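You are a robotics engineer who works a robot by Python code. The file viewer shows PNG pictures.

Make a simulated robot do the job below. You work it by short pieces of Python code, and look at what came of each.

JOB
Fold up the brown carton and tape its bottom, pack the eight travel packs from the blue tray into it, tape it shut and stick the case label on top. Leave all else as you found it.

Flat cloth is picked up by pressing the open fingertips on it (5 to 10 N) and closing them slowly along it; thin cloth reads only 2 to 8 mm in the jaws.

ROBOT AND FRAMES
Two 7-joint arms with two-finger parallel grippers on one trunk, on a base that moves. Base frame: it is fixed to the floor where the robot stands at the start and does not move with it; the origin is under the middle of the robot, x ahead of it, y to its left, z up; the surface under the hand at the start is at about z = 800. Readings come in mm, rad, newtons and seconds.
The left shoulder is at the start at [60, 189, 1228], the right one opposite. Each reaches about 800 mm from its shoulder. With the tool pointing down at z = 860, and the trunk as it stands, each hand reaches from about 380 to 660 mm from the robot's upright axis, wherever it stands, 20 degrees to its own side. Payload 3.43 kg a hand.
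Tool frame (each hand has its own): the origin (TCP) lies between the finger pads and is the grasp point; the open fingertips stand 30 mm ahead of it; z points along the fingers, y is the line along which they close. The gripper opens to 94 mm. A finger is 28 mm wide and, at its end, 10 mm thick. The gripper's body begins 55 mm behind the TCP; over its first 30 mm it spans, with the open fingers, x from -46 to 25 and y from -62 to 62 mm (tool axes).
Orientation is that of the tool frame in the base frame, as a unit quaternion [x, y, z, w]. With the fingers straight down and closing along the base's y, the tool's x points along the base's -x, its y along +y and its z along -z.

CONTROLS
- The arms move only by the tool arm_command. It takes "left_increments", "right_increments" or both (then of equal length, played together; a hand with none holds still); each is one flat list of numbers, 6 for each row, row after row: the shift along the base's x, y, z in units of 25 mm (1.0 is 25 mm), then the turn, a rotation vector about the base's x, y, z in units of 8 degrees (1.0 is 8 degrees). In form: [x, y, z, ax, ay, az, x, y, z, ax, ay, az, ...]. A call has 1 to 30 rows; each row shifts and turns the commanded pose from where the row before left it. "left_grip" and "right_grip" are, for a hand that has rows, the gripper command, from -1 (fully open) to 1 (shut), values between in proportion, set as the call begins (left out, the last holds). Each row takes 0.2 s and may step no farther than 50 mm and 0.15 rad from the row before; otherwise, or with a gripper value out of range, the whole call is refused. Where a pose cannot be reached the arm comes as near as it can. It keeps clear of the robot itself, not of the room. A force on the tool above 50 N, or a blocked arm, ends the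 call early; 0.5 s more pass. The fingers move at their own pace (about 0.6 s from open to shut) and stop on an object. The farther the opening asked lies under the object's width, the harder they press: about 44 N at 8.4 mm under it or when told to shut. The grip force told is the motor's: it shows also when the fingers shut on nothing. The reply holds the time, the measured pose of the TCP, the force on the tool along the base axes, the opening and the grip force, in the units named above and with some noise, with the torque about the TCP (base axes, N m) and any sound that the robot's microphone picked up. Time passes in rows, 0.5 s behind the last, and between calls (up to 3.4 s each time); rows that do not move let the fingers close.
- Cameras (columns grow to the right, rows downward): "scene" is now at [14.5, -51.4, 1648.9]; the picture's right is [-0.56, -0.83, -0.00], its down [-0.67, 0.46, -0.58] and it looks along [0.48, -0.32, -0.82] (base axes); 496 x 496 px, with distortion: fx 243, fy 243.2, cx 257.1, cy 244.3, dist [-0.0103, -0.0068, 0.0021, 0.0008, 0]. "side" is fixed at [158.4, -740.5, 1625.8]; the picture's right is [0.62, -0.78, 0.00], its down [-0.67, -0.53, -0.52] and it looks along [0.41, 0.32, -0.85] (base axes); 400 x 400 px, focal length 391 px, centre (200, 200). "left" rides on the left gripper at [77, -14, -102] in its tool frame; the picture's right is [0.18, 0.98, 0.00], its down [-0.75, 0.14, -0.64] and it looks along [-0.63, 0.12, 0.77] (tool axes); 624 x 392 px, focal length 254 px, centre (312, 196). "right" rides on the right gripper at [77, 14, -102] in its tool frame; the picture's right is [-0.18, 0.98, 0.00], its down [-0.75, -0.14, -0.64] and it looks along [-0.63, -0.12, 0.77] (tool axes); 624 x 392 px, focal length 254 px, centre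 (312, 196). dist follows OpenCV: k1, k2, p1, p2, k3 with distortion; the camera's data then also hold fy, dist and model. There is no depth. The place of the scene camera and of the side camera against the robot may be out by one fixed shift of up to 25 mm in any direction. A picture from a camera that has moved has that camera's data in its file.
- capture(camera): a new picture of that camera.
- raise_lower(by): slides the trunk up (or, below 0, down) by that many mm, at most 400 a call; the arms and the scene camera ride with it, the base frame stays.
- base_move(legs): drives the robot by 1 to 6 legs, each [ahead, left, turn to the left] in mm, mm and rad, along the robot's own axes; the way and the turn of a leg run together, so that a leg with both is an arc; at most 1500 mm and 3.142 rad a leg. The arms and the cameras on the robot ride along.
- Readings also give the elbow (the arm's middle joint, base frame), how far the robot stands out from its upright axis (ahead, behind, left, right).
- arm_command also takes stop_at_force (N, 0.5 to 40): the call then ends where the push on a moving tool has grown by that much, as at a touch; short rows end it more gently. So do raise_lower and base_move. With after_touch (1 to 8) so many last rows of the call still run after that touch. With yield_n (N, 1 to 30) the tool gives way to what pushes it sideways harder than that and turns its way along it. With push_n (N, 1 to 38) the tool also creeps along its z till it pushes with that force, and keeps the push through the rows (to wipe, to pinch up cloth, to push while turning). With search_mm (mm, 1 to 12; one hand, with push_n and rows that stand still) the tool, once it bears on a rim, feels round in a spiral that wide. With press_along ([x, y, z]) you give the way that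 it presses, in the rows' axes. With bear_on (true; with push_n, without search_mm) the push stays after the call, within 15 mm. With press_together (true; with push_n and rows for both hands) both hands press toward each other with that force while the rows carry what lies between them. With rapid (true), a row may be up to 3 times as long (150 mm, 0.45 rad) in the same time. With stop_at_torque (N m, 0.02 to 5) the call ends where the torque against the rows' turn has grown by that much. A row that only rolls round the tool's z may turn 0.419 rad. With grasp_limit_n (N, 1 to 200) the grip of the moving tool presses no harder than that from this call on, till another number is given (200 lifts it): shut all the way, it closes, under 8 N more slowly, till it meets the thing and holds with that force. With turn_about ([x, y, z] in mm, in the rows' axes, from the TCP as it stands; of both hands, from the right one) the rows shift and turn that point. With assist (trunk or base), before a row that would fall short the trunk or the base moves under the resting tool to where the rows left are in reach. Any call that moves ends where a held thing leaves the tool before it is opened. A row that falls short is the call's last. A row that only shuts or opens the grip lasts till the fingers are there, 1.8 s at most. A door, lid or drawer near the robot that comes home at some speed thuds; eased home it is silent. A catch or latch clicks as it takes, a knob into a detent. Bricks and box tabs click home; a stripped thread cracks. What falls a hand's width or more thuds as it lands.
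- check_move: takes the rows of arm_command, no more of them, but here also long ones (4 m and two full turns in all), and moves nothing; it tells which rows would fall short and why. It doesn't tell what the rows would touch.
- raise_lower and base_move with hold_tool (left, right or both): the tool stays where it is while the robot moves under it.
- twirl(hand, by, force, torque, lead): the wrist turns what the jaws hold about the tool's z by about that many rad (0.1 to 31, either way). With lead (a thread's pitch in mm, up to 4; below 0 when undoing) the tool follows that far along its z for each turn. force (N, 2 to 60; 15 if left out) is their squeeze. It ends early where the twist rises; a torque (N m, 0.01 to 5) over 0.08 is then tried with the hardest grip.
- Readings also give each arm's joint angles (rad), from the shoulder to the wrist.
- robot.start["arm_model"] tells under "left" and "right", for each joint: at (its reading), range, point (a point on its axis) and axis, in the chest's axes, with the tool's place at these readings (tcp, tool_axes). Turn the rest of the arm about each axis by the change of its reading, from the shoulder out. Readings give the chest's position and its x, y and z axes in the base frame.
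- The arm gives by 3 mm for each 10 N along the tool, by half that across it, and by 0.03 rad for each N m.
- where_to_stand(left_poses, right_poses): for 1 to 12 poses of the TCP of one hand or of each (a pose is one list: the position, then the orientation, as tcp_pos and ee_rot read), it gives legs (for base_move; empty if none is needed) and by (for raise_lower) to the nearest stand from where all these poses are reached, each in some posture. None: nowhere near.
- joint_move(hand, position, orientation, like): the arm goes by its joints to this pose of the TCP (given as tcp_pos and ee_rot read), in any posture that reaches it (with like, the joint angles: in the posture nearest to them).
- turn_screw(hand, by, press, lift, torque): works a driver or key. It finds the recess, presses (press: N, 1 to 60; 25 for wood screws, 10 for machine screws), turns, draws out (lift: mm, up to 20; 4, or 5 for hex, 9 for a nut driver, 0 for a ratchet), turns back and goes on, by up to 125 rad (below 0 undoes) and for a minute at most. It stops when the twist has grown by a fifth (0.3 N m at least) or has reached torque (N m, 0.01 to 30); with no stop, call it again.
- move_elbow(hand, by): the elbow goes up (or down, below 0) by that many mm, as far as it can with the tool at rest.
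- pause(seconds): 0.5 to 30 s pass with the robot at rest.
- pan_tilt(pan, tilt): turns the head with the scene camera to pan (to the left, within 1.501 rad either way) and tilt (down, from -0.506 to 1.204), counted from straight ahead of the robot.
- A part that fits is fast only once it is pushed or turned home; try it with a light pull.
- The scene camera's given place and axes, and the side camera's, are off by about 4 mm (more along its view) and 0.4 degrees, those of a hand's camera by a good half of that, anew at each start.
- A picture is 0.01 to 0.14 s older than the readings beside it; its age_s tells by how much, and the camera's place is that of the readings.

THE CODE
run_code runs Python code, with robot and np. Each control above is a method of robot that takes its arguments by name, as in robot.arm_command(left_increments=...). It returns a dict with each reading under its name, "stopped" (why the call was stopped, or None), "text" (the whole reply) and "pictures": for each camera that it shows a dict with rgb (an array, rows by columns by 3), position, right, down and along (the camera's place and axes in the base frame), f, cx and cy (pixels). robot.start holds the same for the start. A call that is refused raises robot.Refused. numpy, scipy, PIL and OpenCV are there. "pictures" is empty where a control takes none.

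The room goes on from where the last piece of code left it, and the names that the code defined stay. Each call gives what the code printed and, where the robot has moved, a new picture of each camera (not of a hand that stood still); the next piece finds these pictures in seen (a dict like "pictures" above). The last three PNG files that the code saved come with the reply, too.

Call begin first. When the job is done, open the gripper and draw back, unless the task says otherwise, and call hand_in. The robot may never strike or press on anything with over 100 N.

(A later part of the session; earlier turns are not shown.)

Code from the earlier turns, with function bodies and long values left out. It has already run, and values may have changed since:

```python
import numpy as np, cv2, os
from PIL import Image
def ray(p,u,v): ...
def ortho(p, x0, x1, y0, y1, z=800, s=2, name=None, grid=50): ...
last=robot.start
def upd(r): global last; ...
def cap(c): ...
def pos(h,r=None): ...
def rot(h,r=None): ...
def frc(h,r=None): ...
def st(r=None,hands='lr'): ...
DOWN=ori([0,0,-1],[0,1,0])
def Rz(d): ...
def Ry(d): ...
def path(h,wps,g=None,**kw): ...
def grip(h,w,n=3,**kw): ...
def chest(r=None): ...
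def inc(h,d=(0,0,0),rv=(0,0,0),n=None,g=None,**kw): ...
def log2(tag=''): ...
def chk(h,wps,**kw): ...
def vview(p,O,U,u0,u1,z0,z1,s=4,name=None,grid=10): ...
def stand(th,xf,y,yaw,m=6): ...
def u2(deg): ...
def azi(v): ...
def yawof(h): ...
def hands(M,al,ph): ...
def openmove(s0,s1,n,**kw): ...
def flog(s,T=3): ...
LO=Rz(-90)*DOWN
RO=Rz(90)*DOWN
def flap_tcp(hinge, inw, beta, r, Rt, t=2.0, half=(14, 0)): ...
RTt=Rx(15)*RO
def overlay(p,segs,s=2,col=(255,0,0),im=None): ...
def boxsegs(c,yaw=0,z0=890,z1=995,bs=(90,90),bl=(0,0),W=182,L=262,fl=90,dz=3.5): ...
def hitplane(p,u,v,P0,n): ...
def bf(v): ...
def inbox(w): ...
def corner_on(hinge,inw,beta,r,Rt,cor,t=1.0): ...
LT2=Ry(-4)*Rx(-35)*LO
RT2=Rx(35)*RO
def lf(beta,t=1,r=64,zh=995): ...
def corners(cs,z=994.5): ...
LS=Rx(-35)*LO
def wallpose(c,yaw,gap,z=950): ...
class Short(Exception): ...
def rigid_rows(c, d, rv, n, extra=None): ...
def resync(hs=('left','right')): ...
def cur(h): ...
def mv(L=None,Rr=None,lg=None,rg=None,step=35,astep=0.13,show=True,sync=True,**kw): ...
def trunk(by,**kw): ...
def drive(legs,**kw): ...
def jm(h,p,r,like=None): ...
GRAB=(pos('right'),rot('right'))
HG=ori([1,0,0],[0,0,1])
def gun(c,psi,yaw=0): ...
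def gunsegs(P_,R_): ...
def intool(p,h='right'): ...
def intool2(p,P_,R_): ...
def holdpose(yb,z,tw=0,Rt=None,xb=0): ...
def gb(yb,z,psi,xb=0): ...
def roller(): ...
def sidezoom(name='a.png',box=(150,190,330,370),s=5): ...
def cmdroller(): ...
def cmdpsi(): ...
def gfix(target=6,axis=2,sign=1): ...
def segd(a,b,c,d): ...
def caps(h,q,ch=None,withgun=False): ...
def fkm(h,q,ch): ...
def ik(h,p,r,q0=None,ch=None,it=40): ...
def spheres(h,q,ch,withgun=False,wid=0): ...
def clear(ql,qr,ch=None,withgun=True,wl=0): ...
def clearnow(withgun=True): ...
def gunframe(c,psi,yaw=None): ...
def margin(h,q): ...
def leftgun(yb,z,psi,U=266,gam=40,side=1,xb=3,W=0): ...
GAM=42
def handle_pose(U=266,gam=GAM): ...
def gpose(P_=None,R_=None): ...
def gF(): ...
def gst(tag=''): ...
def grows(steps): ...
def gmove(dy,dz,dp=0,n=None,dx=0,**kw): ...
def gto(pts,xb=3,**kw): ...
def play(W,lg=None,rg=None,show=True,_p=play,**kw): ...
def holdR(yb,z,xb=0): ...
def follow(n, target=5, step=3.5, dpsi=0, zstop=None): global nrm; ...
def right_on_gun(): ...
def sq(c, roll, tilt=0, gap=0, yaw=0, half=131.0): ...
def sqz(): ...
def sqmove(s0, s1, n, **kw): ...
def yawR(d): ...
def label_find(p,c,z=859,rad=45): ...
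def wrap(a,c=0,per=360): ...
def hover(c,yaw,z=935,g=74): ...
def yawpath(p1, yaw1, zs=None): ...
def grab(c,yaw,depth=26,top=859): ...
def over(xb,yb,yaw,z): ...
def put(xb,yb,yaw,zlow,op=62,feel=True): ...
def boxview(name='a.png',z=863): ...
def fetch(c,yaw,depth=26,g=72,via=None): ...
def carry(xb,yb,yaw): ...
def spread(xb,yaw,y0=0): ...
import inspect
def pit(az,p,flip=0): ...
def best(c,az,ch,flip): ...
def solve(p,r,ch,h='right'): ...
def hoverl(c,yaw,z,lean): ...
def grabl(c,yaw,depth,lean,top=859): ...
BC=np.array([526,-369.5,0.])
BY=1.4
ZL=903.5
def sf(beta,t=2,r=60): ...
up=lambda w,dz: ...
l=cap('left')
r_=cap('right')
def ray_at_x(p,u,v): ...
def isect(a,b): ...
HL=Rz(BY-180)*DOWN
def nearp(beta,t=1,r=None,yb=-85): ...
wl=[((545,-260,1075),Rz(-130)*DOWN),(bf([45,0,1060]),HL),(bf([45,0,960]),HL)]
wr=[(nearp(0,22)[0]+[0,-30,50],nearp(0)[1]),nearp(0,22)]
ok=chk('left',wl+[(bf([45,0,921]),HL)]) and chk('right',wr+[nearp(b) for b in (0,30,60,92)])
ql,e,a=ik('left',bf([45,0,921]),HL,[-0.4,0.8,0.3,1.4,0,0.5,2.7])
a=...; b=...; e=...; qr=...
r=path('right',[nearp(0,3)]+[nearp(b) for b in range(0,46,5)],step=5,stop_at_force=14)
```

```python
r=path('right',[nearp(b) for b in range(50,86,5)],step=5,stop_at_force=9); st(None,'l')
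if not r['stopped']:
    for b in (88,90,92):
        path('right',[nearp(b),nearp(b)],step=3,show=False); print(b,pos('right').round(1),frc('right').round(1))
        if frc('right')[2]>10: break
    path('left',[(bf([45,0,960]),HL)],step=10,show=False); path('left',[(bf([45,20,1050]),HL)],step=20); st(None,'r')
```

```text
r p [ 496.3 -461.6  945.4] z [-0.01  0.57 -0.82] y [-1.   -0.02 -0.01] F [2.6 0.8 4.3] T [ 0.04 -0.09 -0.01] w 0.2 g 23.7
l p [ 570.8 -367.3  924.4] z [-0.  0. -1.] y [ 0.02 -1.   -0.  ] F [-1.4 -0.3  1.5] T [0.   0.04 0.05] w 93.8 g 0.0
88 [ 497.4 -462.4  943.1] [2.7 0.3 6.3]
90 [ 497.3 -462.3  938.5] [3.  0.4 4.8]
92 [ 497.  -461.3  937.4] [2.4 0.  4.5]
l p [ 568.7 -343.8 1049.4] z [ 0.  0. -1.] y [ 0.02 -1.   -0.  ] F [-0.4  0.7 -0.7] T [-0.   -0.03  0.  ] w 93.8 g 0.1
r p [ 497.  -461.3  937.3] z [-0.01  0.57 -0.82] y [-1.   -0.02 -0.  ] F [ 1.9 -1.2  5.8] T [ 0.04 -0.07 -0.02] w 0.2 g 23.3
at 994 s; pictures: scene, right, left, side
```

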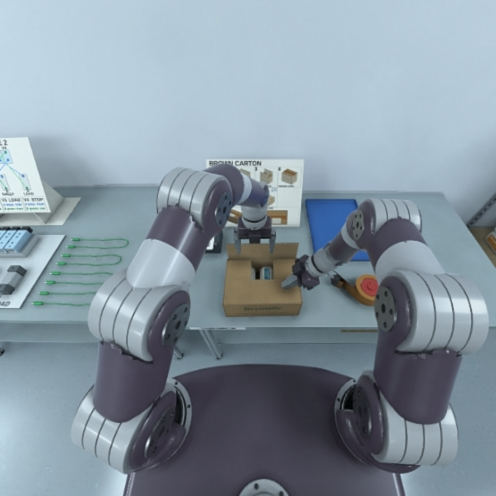

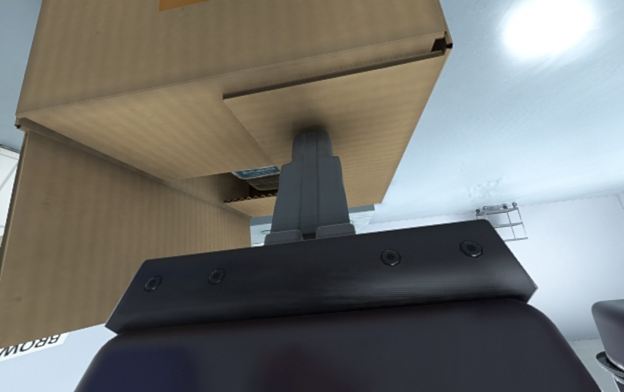

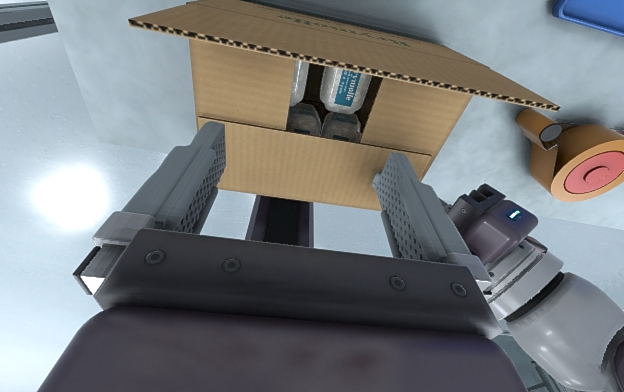

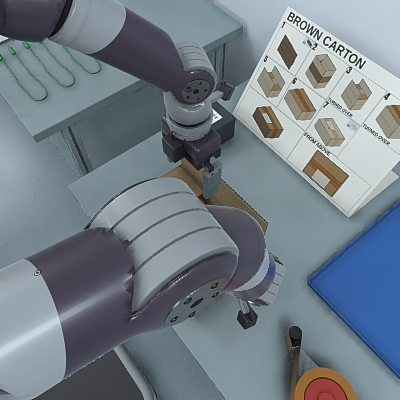

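```python
p0,R0=cur('right'); cor=np.array([14,8,30.]); c0=p0+R0.apply(cor); R1=Rz(BY)*Ry(-14)*RT2
path('right',[(c0-R1.apply(cor),R1,5)])
for k in range(8):
    inc('right',(0,0,-1.5),n=2,show=False); print(pos('right').round(1),frc('right').round(1))
    if frc('right')[2]>11.5: break
def farp(beta,t=1,r=None,yb=30):
    r=np.interp(beta,[0,20,45,92],[83,78,71,66]) if r is None else r
    return inbox((corner_on([91,yb,ZL],[-1,0,0],beta,r,LT2,[14,-10,30],t),LT2))
a=farp(0,20)
wl=[((590,-290,1085),Rz(-130)*DOWN),(a[0]+[0,10,60],a[1]),a]
if chk('left',wl+[farp(b) for b in (0,30,60,92)]):
    path('left',wl,g=0,step=25); print(clearnow(False),last['left_joint angles'])
    ql=last['left_joint angles']
    for b in (0,30,60,92):
        ql,e,_=ik('left',*farp(b),ql); print(b,round(e,1),clear(ql,last['right_joint angles'],None,False,0))
```

```text
r p [ 486.5 -463.2  936. ] z [ 0.19  0.58 -0.79] y [-0.97 -0.02 -0.25] F [0.4 1.4 5. ] T [ 0.11 -0.07 -0.01] w 0.2 g 23.5
[ 486.  -462.3  935.8] [0.1 1.  8.2]
[ 486.  -462.3  935.5] [-3.7 -0.  15. ]
left hand would fall short: row 2 (row 2: joint 6 at its end (1 is at the shoulder); short by 42.0 mm and 0.593 rad; another posture of the arm reaches the last pose; with assist the robot looks for a place from which the rows are in reach)
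at 997 s; pictures: scene, right, side
```

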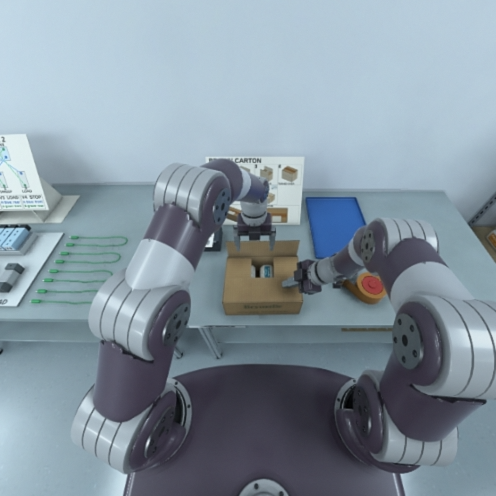

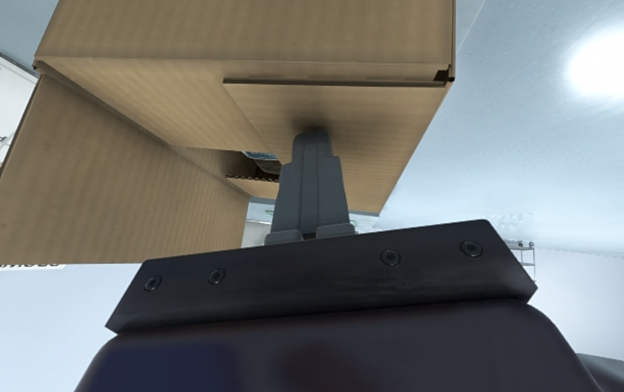

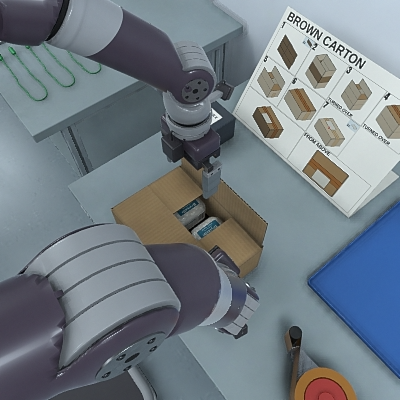

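```python
for yb in (30,55):
    a=farp(0,20,yb=yb)
    wl=[((540,-230,1070),Rz(-135)*DOWN),((500,-170,1070),LO),((520,-170,1060),a[1]),(a[0]+[0,10,35],a[1]),a]
    print(yb,a[0].round()); ok=chk('left',wl+[farp(b,yb=yb) for b in (0,30,60,92)])
    if ok: break
if ok:
    YF=yb
    path('left',wl,g=0,step=25); print(clearnow(False),last['left_joint angles'])
    ql=last['left_joint angles']
    for b in (0,30,60,92):
        ql,e,_=ik('left',*farp(b,yb=YF),ql); print(b,round(e,1),clear(ql,last['right_joint angles'],None,False,0))
```

```text
30 [ 644. -331. 1020.]
every row is in reach
l p [ 643.  -332.9 1018.4] z [ 0.07 -0.57 -0.82] y [1.   0.02 0.07] F [ 0.5 -0.7 -0.5] T [ 0.02  0.   -0.02] w 0.2 g 33.9
(151, 'f2', 'body') [-0.08, 0.965, 0.267, 1.07, 0.817, 0.89, -2.044]
0 0.0 (141, 'f2', 'f2')
30 0.0 (111, 'f2', 'f2')
60 0.0 (90, 'f2', 'f2')
92 0.0 (84, 'f2', 'f2')
at 1003 s; pictures: scene, left, side
```

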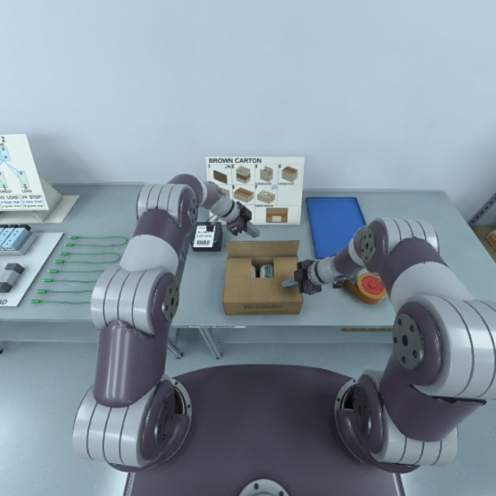

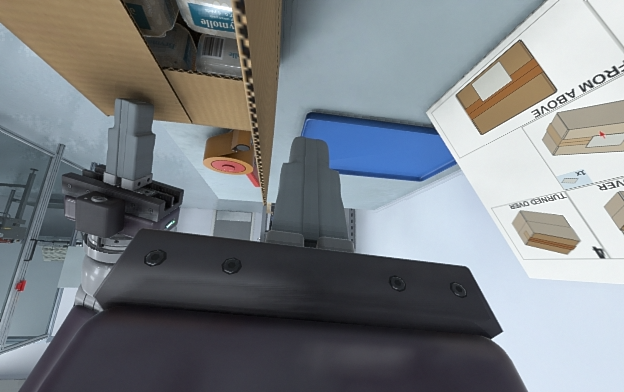

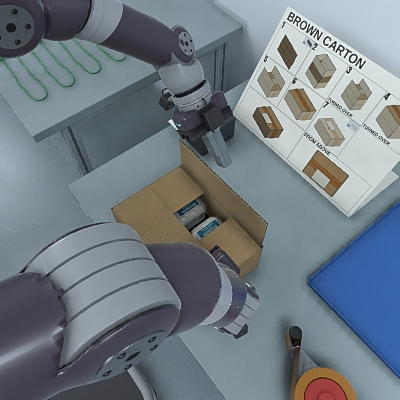

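```python
r=path('left',[farp(0,3)]+[farp(b) for b in range(0,46,5)],step=5,stop_at_force=14); st(None,'r')
if not r['stopped']:
    r=path('left',[farp(b) for b in range(50,86,5)],step=5,stop_at_force=9); st(None,'r')
if not r['stopped']:
    for b in (88,90,92,93.5,95,96.5):
        path('left',[farp(b),farp(b)],step=3,show=False); print(b,pos('left').round(1),frc('left').round(1))
        if frc('left')[2]>9: break
```

```text
l p [ 573.6 -332.9  991.8] z [ 0.07 -0.57 -0.82] y [1.   0.03 0.07] F [-0.5 -0.4  7.7] T [-0.07  0.04  0.02] w 0.2 g 34.6
r p [ 486.2 -462.2  935.6] z [ 0.19  0.58 -0.79] y [-0.97 -0.02 -0.24] F [-2.1 -1.6 12.5] T [ 0.07  0.05 -0.02] w 0.2 g 23.2
l p [ 554.3 -334.4  946.7] z [ 0.07 -0.58 -0.82] y [1.   0.02 0.07] F [-4.1  1.3  5.2] T [ 0.01  0.16 -0.08] w 0.2 g 34.1
r p [ 486.2 -462.1  935.6] z [ 0.19  0.58 -0.79] y [-0.97 -0.02 -0.25] F [-1.2 -0.5 11.9] T [0.07 0.02 0.01] w 0.2 g 24.0
88 [ 555.2 -334.4  941.9] [-3.5 -1.1  5.1]
90 [ 555.4 -333.1  939.1] [-3.6 -1.1  5.4]
92 [ 556.  -332.7  937.5] [-3.4 -1.8  4.5]
93.5 [ 554.8 -332.9  937.6] [-3.4  0.1  7.2]
95 [ 554.8 -332.9  937.4] [-5.2  1.1 12.1]
at 1015 s; pictures: scene, left, side
```

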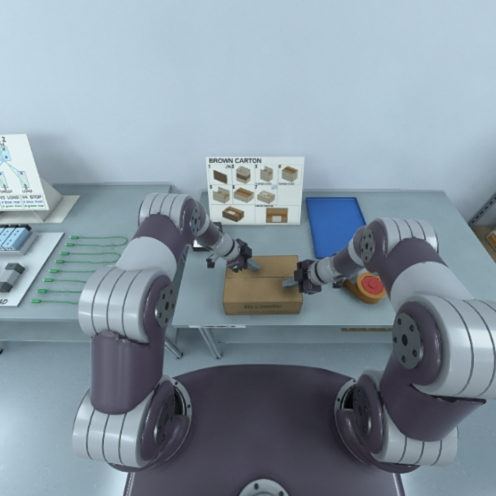

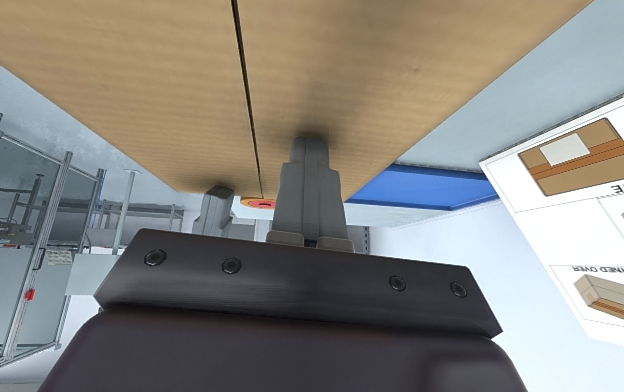

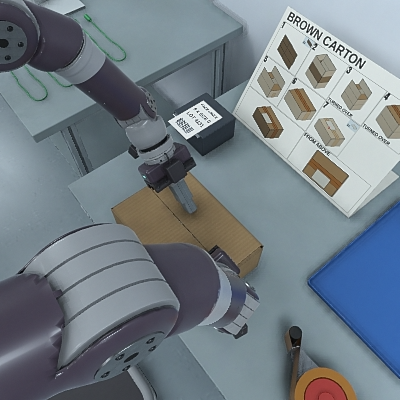

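```python
upd(robot.pause(seconds=20)); st()
l=cap('left'); r_=cap('right')
ortho(l,420,640,-520,-220,904,3,'a.png',20); ortho(r_,420,640,-520,-220,904,3,'b.png',20)
```

```text
l p [ 555.  -332.8  937.4] z [ 0.07 -0.58 -0.81] y [1.   0.02 0.07] F [-2.8  0.2 12.9] T [-0.08  0.12 -0.02] w 0.2 g 34.2
r p [ 486.3 -462.1  935.6] z [ 0.19  0.58 -0.79] y [-0.97 -0.02 -0.25] F [-0.3 -1.  10.7] T [0.05 0.   0.  ] w 0.2 g 23.7
at 1035 s; pictures: scene, side, a.png, b.png
```

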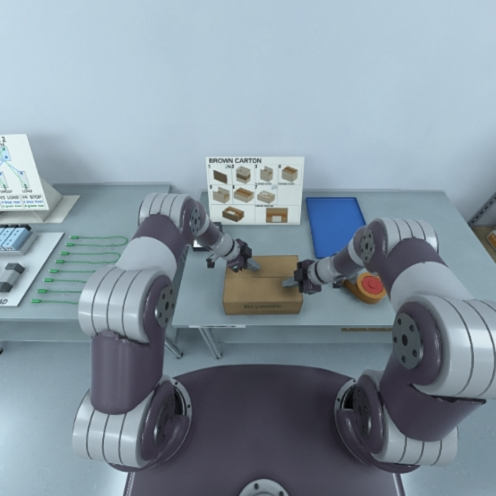

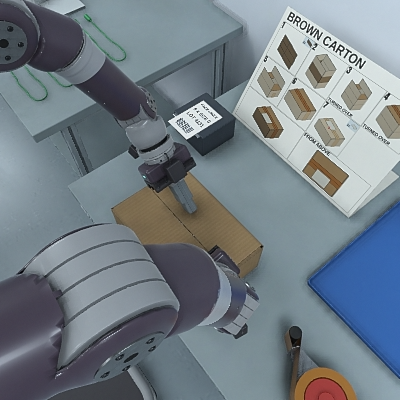

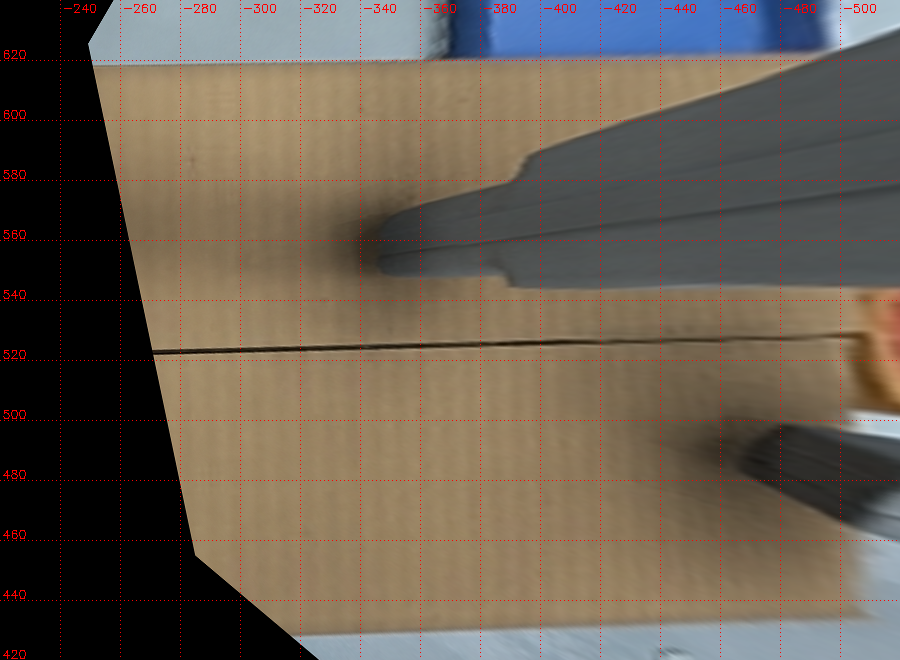

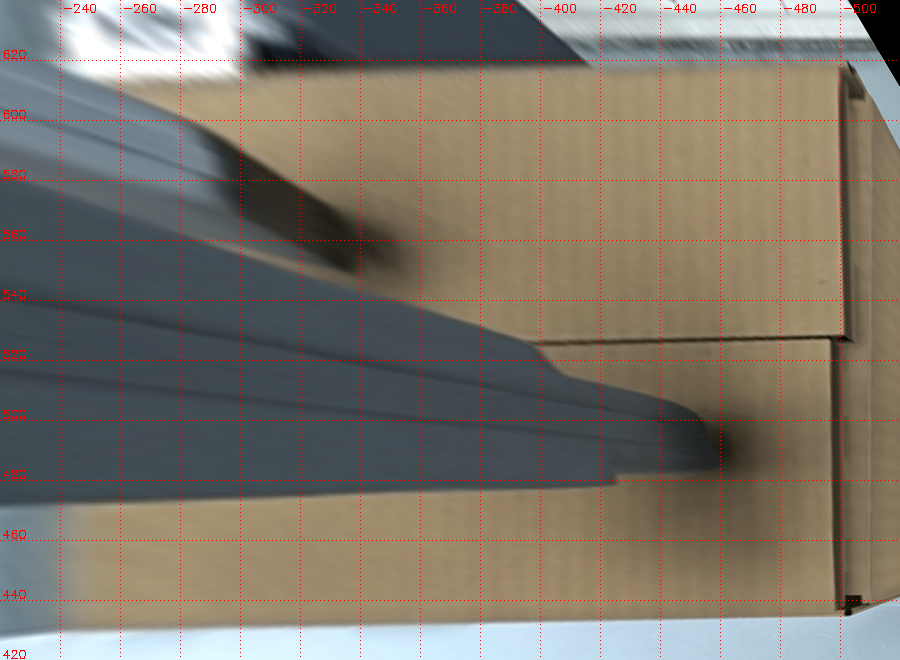

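```python
BC=np.array([525.3,-369.5,0.]); BY=1.25; ZT=905.5
pl,Rl=cur('left'); pr,Rr_=cur('right')
mv(L=[(pl+[1,0,12],Rl),(pl+[4,0,28],Rl),(pl+[6,10,60],Rl),((520,-190,1050),LS)],Rr=[(pr+[0,0,8],Rr_),(pr+[-2,0,20],Rr_),(pr+[-5,-10,55],Rr_),((500,-560,1050),RTt)],step=20)
upd(robot.pause(seconds=0.5)); l=cap('left'); r_=cap('right')
S=boxsegs(BC,BY,800,904,(90,90),(75,75),W=183)
Image.fromarray(overlay(l,S)).save('a.png'); Image.fromarray(overlay(r_,S)).save('b.png')
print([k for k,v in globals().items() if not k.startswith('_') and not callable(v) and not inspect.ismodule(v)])
```

```text
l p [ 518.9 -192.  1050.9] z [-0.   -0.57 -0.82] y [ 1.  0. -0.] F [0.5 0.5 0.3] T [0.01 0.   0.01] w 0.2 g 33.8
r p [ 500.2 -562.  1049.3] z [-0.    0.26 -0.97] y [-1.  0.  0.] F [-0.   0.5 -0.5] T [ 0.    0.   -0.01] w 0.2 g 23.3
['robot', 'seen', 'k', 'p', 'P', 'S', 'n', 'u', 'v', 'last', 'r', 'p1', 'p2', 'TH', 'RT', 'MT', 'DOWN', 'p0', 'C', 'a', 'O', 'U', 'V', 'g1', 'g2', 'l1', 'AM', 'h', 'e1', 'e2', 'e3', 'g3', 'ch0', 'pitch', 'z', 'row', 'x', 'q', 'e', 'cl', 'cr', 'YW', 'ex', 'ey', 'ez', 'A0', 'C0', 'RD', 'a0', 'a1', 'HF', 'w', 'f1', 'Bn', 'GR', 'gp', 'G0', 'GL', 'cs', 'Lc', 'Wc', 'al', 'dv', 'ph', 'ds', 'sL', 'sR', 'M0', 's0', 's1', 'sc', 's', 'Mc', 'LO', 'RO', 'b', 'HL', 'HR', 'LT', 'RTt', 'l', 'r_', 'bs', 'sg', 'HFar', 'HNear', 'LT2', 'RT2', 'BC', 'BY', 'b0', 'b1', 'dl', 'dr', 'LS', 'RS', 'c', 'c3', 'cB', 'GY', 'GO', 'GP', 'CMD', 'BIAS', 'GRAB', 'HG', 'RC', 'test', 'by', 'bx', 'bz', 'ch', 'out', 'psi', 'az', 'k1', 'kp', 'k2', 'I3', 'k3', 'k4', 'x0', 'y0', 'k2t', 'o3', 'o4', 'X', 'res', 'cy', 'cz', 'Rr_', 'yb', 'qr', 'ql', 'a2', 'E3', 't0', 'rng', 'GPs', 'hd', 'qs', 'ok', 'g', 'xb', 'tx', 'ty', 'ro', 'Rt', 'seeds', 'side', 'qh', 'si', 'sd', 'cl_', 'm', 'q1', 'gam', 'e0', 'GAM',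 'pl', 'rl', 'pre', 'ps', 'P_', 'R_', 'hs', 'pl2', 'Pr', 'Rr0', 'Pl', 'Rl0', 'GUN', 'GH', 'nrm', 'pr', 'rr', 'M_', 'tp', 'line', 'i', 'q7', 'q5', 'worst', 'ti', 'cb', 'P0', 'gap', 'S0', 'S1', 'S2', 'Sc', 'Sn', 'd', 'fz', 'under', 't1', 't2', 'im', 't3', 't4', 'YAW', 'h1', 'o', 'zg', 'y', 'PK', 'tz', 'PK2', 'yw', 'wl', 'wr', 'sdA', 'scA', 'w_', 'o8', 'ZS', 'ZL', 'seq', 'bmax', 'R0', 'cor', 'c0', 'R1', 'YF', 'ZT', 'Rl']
at 1039 s; pictures: scene, right, left, side, a.png, b.png
```

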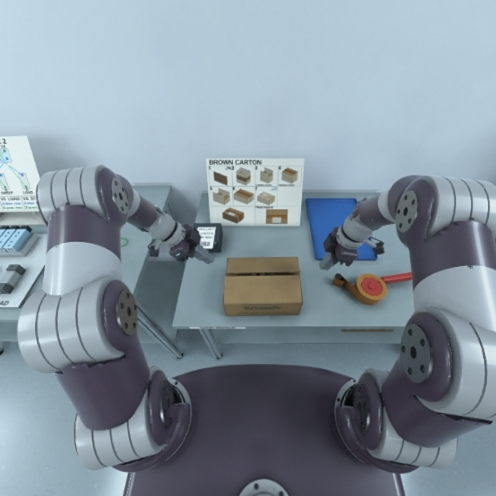

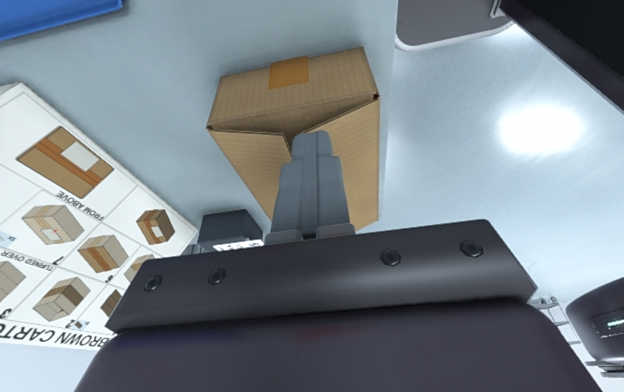

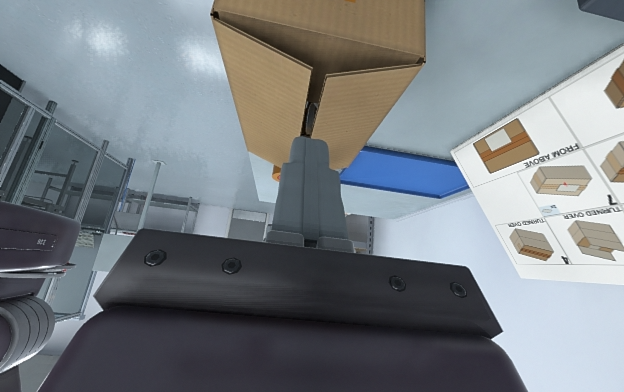

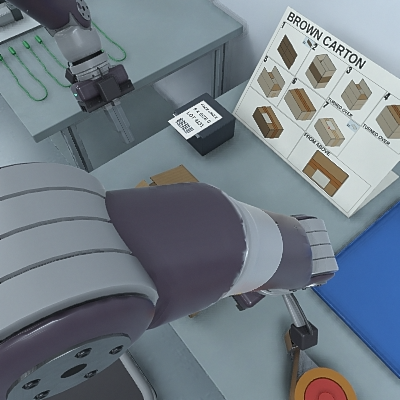

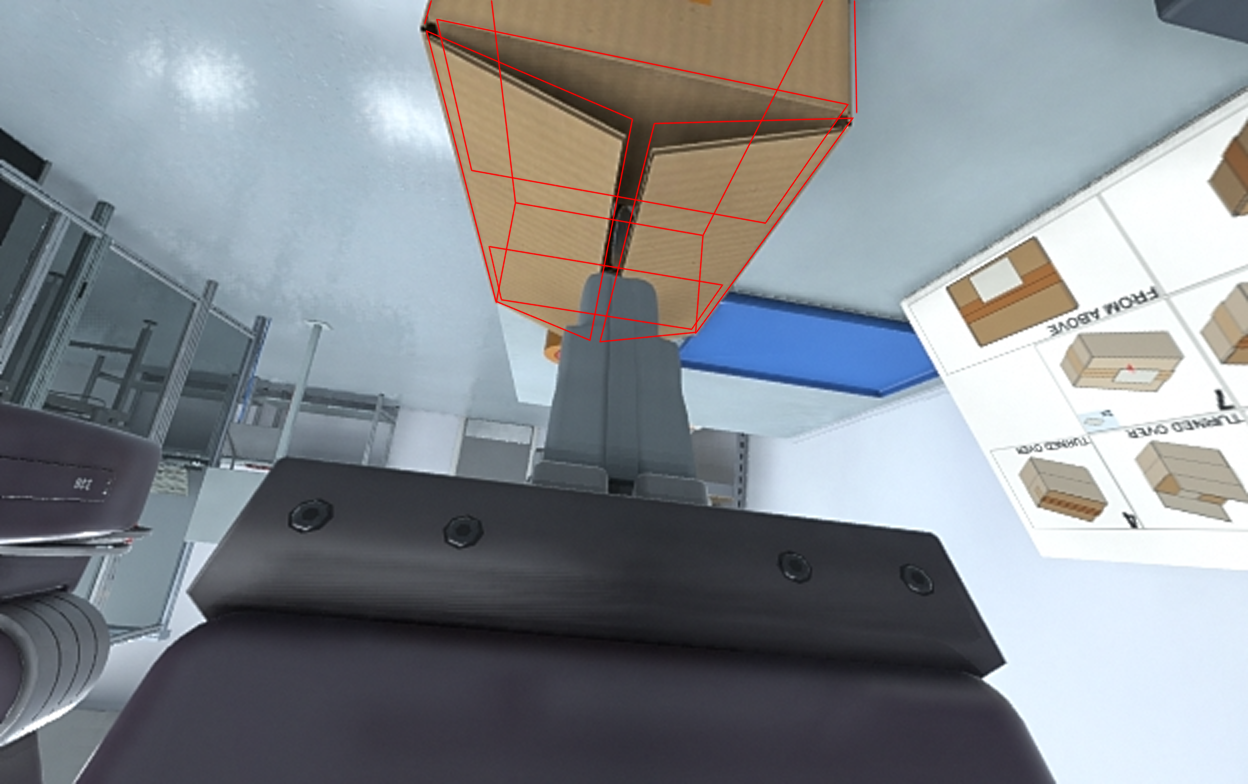

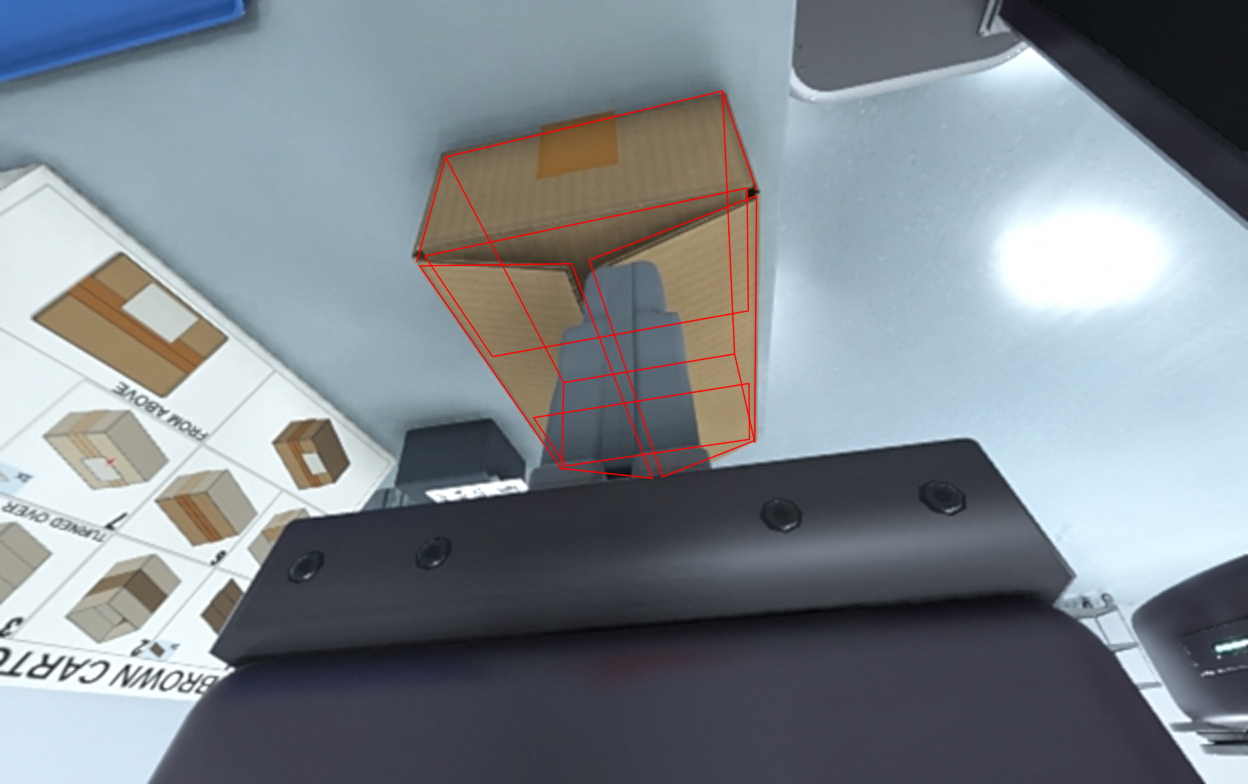

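```python
c=chest()[0]; drive([[45-c[0],-420-c[1],0]]); trunk(1270-chest()[0][2])
print(last['right_joint angles'])
# right hand turns from camera-right to camera-left the way through camera-toward-robot
wr=[((500,-680,1070),RO),((520,-760,1060),Rz(30)*DOWN),((540,-820,1030),Rz(-30)*DOWN),(GRAB[0]+[0,0,130],GRAB[1])]
if chk('right',wr+[GRAB]):
    path('right',wr,g=42); upd(robot.pause(seconds=0.5)); r_=cap('right')
    Image.fromarray(overlay(r_,gunsegs(*GRAB))).save('a.png'); ortho(r_,480,680,-980,-620,841,3,'b.png',20); print(last['right_joint angles'])
```

```text
l p [ 507.6 -251.1 1051. ] z [-0.   -0.57 -0.82] y [ 1. -0. -0.] F [-0.3 -0.1  0.5] T [0.01 0.   0.01] w 0.2 g 34.0
r p [ 488.  -621.3 1050.5] z [ 0.    0.26 -0.97] y [-1.  0.  0.] F [-0.2 -0.1 -0.2] T [-0.02 -0.03  0.02] w 0.2 g 23.1
chest [  44. -423. 1240.] heading 0.0010000000000000009
l p [ 508.2 -249.1 1080.5] z [-0.   -0.57 -0.82] y [ 1.  0. -0.] F [-0.6 -0.6 -0.5] T [0.   0.   0.02] w 0.2 g 34.4
r p [ 488.9 -617.6 1079.2] z [-0.    0.26 -0.97] y [-1. -0.  0.] F [-0.7  0.4  0.1] T [0.03 0.01 0.  ] w 0.2 g 23.6
chest [  45. -422. 1269.]
[0.166, 0.209, 0.881, 1.368, 0.382, 0.761, -2.016]
every row is in reach
r p [ 568.4 -851.8  965.4] z [-0.01  0.01 -1.  ] y [ 0.99  0.17 -0.  ] F [0.1 0.2 0.2] T [-0.01 -0.   -0.01] w 42.0 g 0.0
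[0.489, 1.033, 0.503, 0.744, 0.0, 0.867, 0.922]
at 1048 s; pictures: scene, right, left, side, a.png, b.png
```

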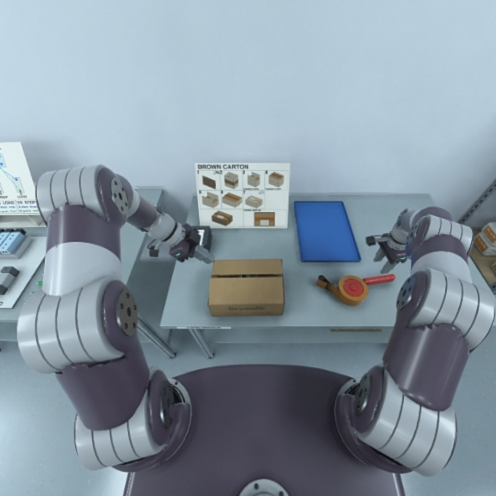

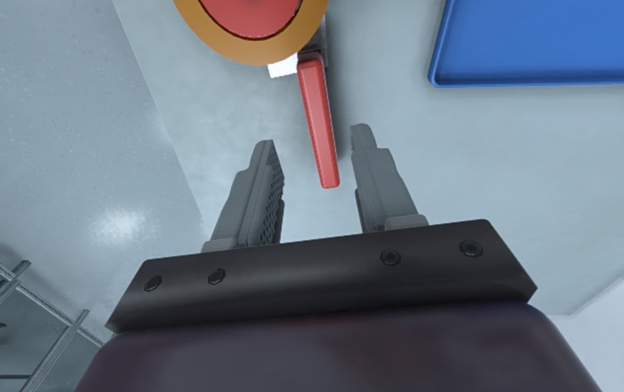

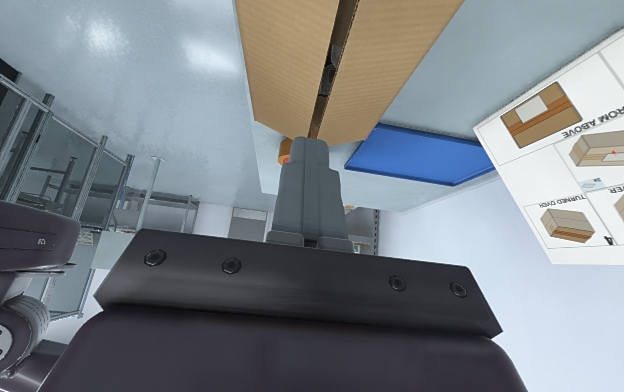

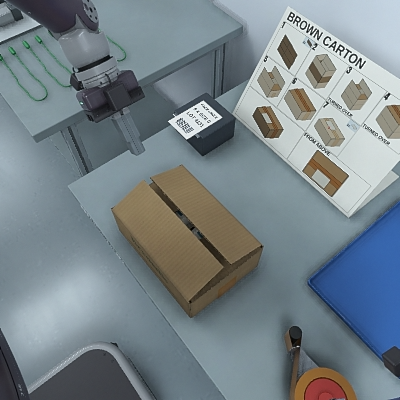

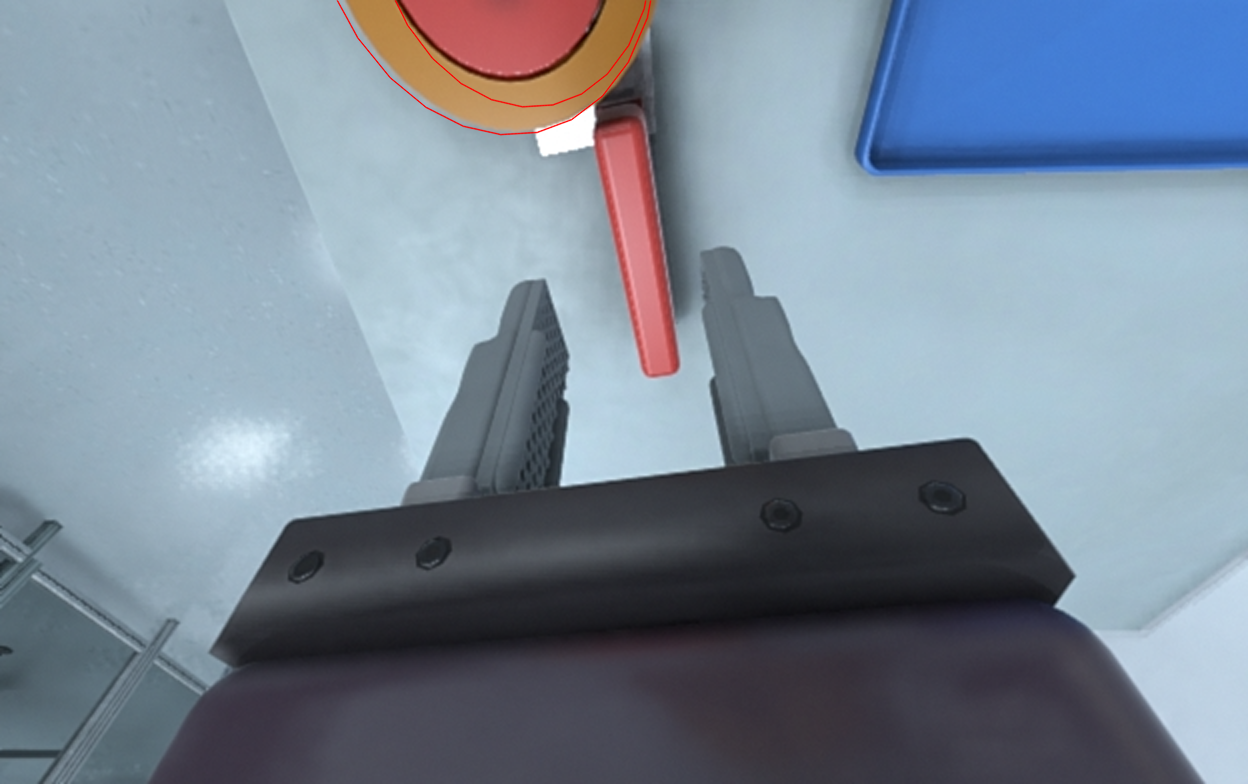

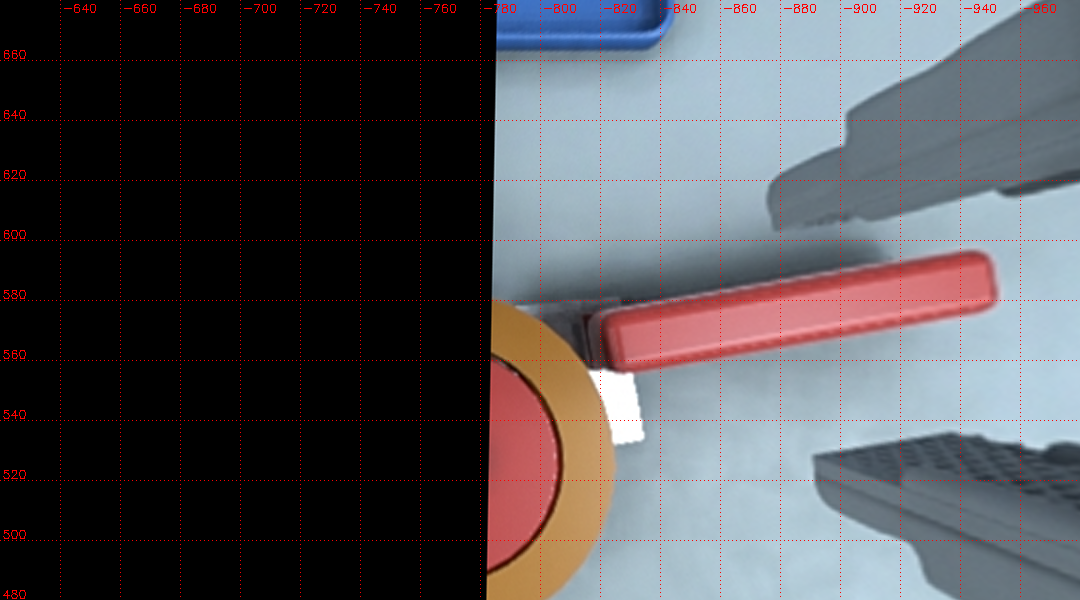

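```python
G2=(GRAB[0]+[2,-2.3,0.3],GRAB[1])
path('right',[(G2[0]+[0,0,50],G2[1])],step=20,show=False)
r=path('right',[G2],step=6,stop_at_force=5)
if r['stopped']: raise Short('touch')
r=grip('right',0,6,grasp_limit_n=200); GP2=(pos('right'),rot('right'))
path('right',[(G2[0]+[0,0,10],G2[1]),(G2[0]+[0,0,60],G2[1])],step=10); upd(robot.pause(seconds=0.5)); st(None,'r')
```

```text
r p [ 571.1 -854.9  835.3] z [-0. -0. -1.] y [ 0.99  0.17 -0.  ] F [-0.2  0.1  1.3] T [0.   0.   0.01] w 42.0 g 0.1
r p [ 572.3 -854.1  836. ] z [-0.   -0.01 -1.  ] y [ 0.99  0.17 -0.  ] F [ 0.5  0.6 -2.9] T [-0.34 -0.13 -0.01] w 26.0 g 43.3
r p [ 571.5 -856.   898. ] z [-0.  0. -1.] y [ 0.99  0.17 -0.  ] F [-0.6  0.9 -4.9] T [-0.3  -0.15  0.  ] w 26.0 g 44.1
r p [ 571.9 -856.   898.1] z [-0. -0. -1.] y [ 0.99  0.17 -0.  ] F [-0.6 -0.4 -4. ] T [-0.35 -0.18 -0.01] w 26.0 g 43.6
at 1056 s; pictures: scene, right, side
```

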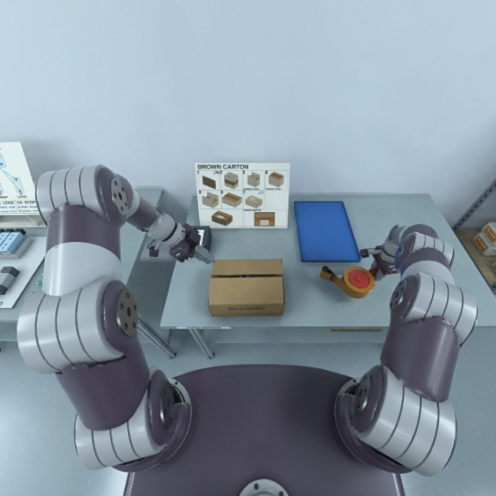

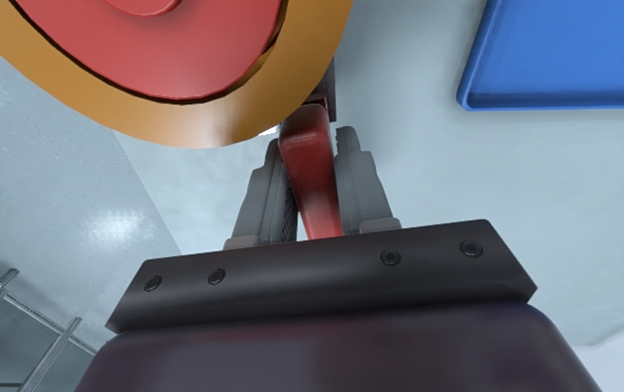

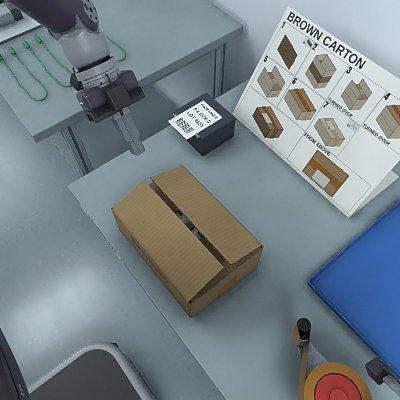

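```python
az=-28
GPATH=[((500,-830,1070),Rz(az)*LO),((510,-835,1105),Rz(az)*Ry(-45)*LO),((520,-840,1140),Rz(az)*Ry(-90)*LO),((520,-830,1140),HG)]
w=[((560,-850,960),G2[1])]+GPATH
if chk('right',w):
    path('right',w,step=30,astep=0.11); upd(robot.pause(seconds=0.5)); st(None,'r'); print(last['right_joint angles'])
    r_=cap('right'); Image.fromarray(overlay(r_,gunsegs(pos('right'),rot('right')))).save('a.png')
```

```text
every row is in reach
r p [ 521.1 -831.7 1140.7] z [ 1. -0. -0.] y [0. 0. 1.] F [-0.  -0.4 -3.9] T [-0.33  0.06 -0.03] w 26.0 g 43.6
r p [ 521.1 -831.6 1140.7] z [ 1. -0. -0.] y [0. 0. 1.] F [-0.1  0.2 -3. ] T [-0.32  0.04  0.  ] w 26.0 g 43.7
[0.815, 0.871, 0.298, 2.014, -0.81, -1.599, 1.538]
at 1065 s; pictures: scene, right, side, a.png
```

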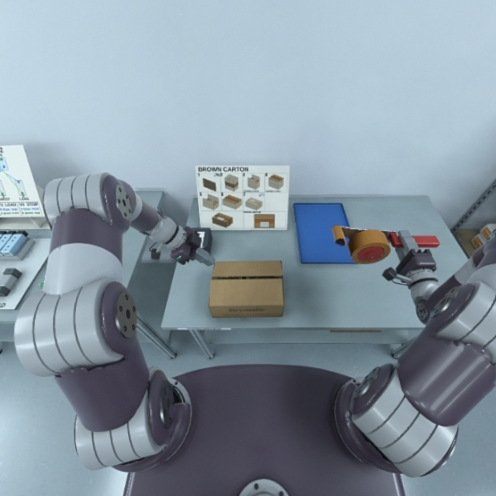

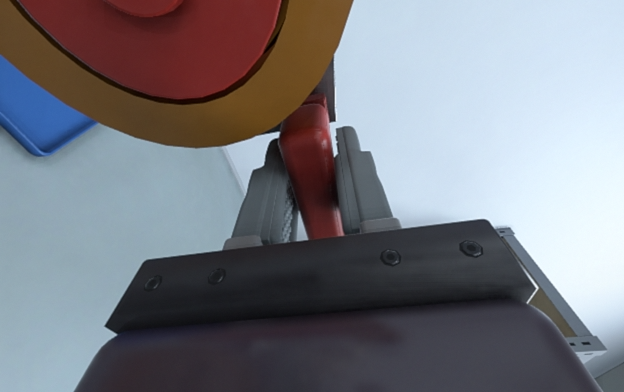

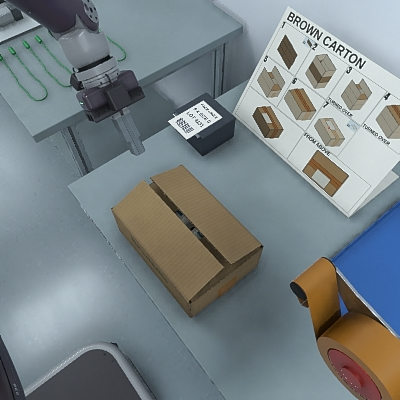

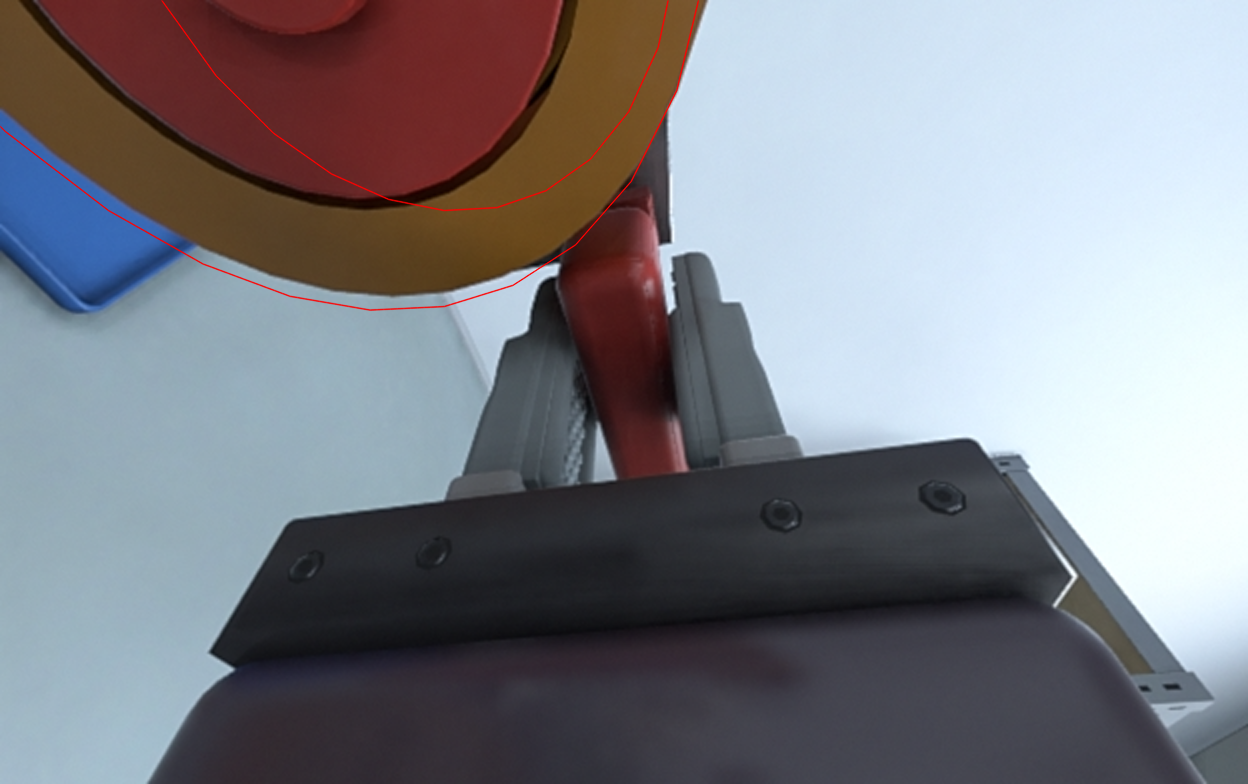

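```python
def sim(bx,by,tz,tz2):
    ch=(np.array([bx,by,tz]),np.eye(3)); q=np.array(last['right_joint angles']); ql=np.array(last['left_joint angles'])
    ql,e,a=ik('left',*holdpose(65,ZT),ql,ch,100); print('hold',ql.round(2),round(e,1))
    for (yb,z,ps) in [(-200,1000,20),(-170,900,36),(-143,852,36),(-143,900,40),(-140,912,60),(-131,916,80),(-70,916,80),(0,916,80),(20,916,80)]:
        q,e,a=ik('right',*gb(yb,z,ps,3),q,ch,100); print((yb,z,ps),q.round(2),round(e,1),round(a,3),clear(ql,q,ch,True,78))
    for (yb,z,ps) in [(70,916,80),(121,916,80)]:
        q,e,a=ik('right',*gb(yb,z,ps,3),q,ch,100); print((yb,z,ps),q.round(2),round(e,1),round(a,3))
    ch=(np.array([bx,by,tz2]),np.eye(3))
    for (yb,z,ps) in [(121,916,80),(121,916,110),(121,916,140)]:
        q,e,a=ik('right',*gb(yb,z,ps,3),q,ch,100); print((yb,z,ps),q.round(2),round(e,1),round(a,3))
    ql=np.array([0.5,0.5,0.7,1.6,-1.2,-1.0,-1.9])
    for (yb,z,ps) in [(121,916,140),(134,916,145),(147,903,149),(147,848,149),(147,848,130),(200,848,130)]:
        ql,e,a=ik('left',*leftgun(yb,z,ps,gam=42),ql,ch,100); print('L',(yb,z,ps),ql.round(2),round(e,1),round(a,3),clear(ql,q,ch,False,64) if ps==140 else '')
sim(15,-293,1232,1318); print(GAM)
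```

```text
hold [-0.17  0.87  0.6   1.12  1.03  0.71 -2.23] 0.2
(-200, 1000, 20) [ 0.85  1.14  0.22  1.63 -0.88 -1.47  1.34] 0.0 0.0 (229, 'f1', 'nose')
(-170, 900, 36) [ 0.76  1.23  0.3   1.6  -0.78 -1.56  0.95] 0.0 0.0 (189, 'f1', 'nose')
(-143, 852, 36) [ 0.7   1.37  0.32  1.51 -0.73 -1.61  0.91] 0.0 0.0 (173, 'f1', 'nose')
(-143, 900, 40) [ 0.69  1.16  0.35  1.7  -0.71 -1.62  0.83] 0.1 0.0 (163, 'f1', 'nose')
(-140, 912, 60) [ 0.57  0.91  0.4   1.93 -0.59 -1.65  0.47] 0.0 0.0 (159, 'f1', 'nose')
(-131, 916, 80) [ 0.35  0.75  0.45  2.08 -0.37 -1.7   0.12] 0.0 0.0 (150, 'f1', 'nose')
(-70, 916, 80) [ 0.12  0.73  0.48  2.13 -0.14 -1.76  0.15] 0.1 0.0 (91, 'f1', 'nose')
(0, 916, 80) [-0.17  0.73  0.48  2.13  0.15 -1.76  0.2 ] 0.2 0.0 (28, 'f1', 'nose')
(20, 916, 80) [-0.25  0.74  0.47  2.12  0.23 -1.75  0.22] 0.0 0.0 (14, 'f1', 'nose')
(70, 916, 80) [-0.43  0.75  0.44  2.08  0.41 -1.69  0.23] 0.0 0.0
(121, 916, 80) [-0.59  0.78  0.4   2.01  0.57 -1.61  0.2 ] 0.1 0.0
(121, 916, 80) [-0.59  1.05  0.45  1.8   0.57 -1.7   0.26] 0.3 0.0
(121, 916, 110) [-0.83  1.12  0.3   1.66  0.81 -1.53 -0.39] 0.1 0.0
(121, 916, 140) [-0.98  1.41  0.13  1.31  0.98 -1.4  -1.12] 0.0 0.0
L (121, 916, 140) [ 0.44  0.54  0.79  1.64 -1.11 -1.04 -1.96] 0.1 0.0 (29, 'body', 'body')
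L (134, 916, 145) [ 0.54  0.66  0.75  1.55 -1.23 -1.11 -1.87] 0.0 0.0 
L (147, 903, 149) [ 0.62  0.81  0.72  1.43 -1.32 -1.17 -1.81] 0.0 0.0 
L (147, 848, 149) [ 0.62  1.    0.72  1.28 -1.3  -1.18 -1.85] 0.0 0.0 
L (147, 848, 130) [ 0.36  0.56  0.87  1.59 -0.93 -0.95 -2.18] 0.0 0.0 
L (200, 848, 130) [ 0.51  0.61  0.81  1.54 -1.12 -0.94 -2.11] 0.1 0.0 
42
at 1065 s; pictures: none, as the robot has not moved
```

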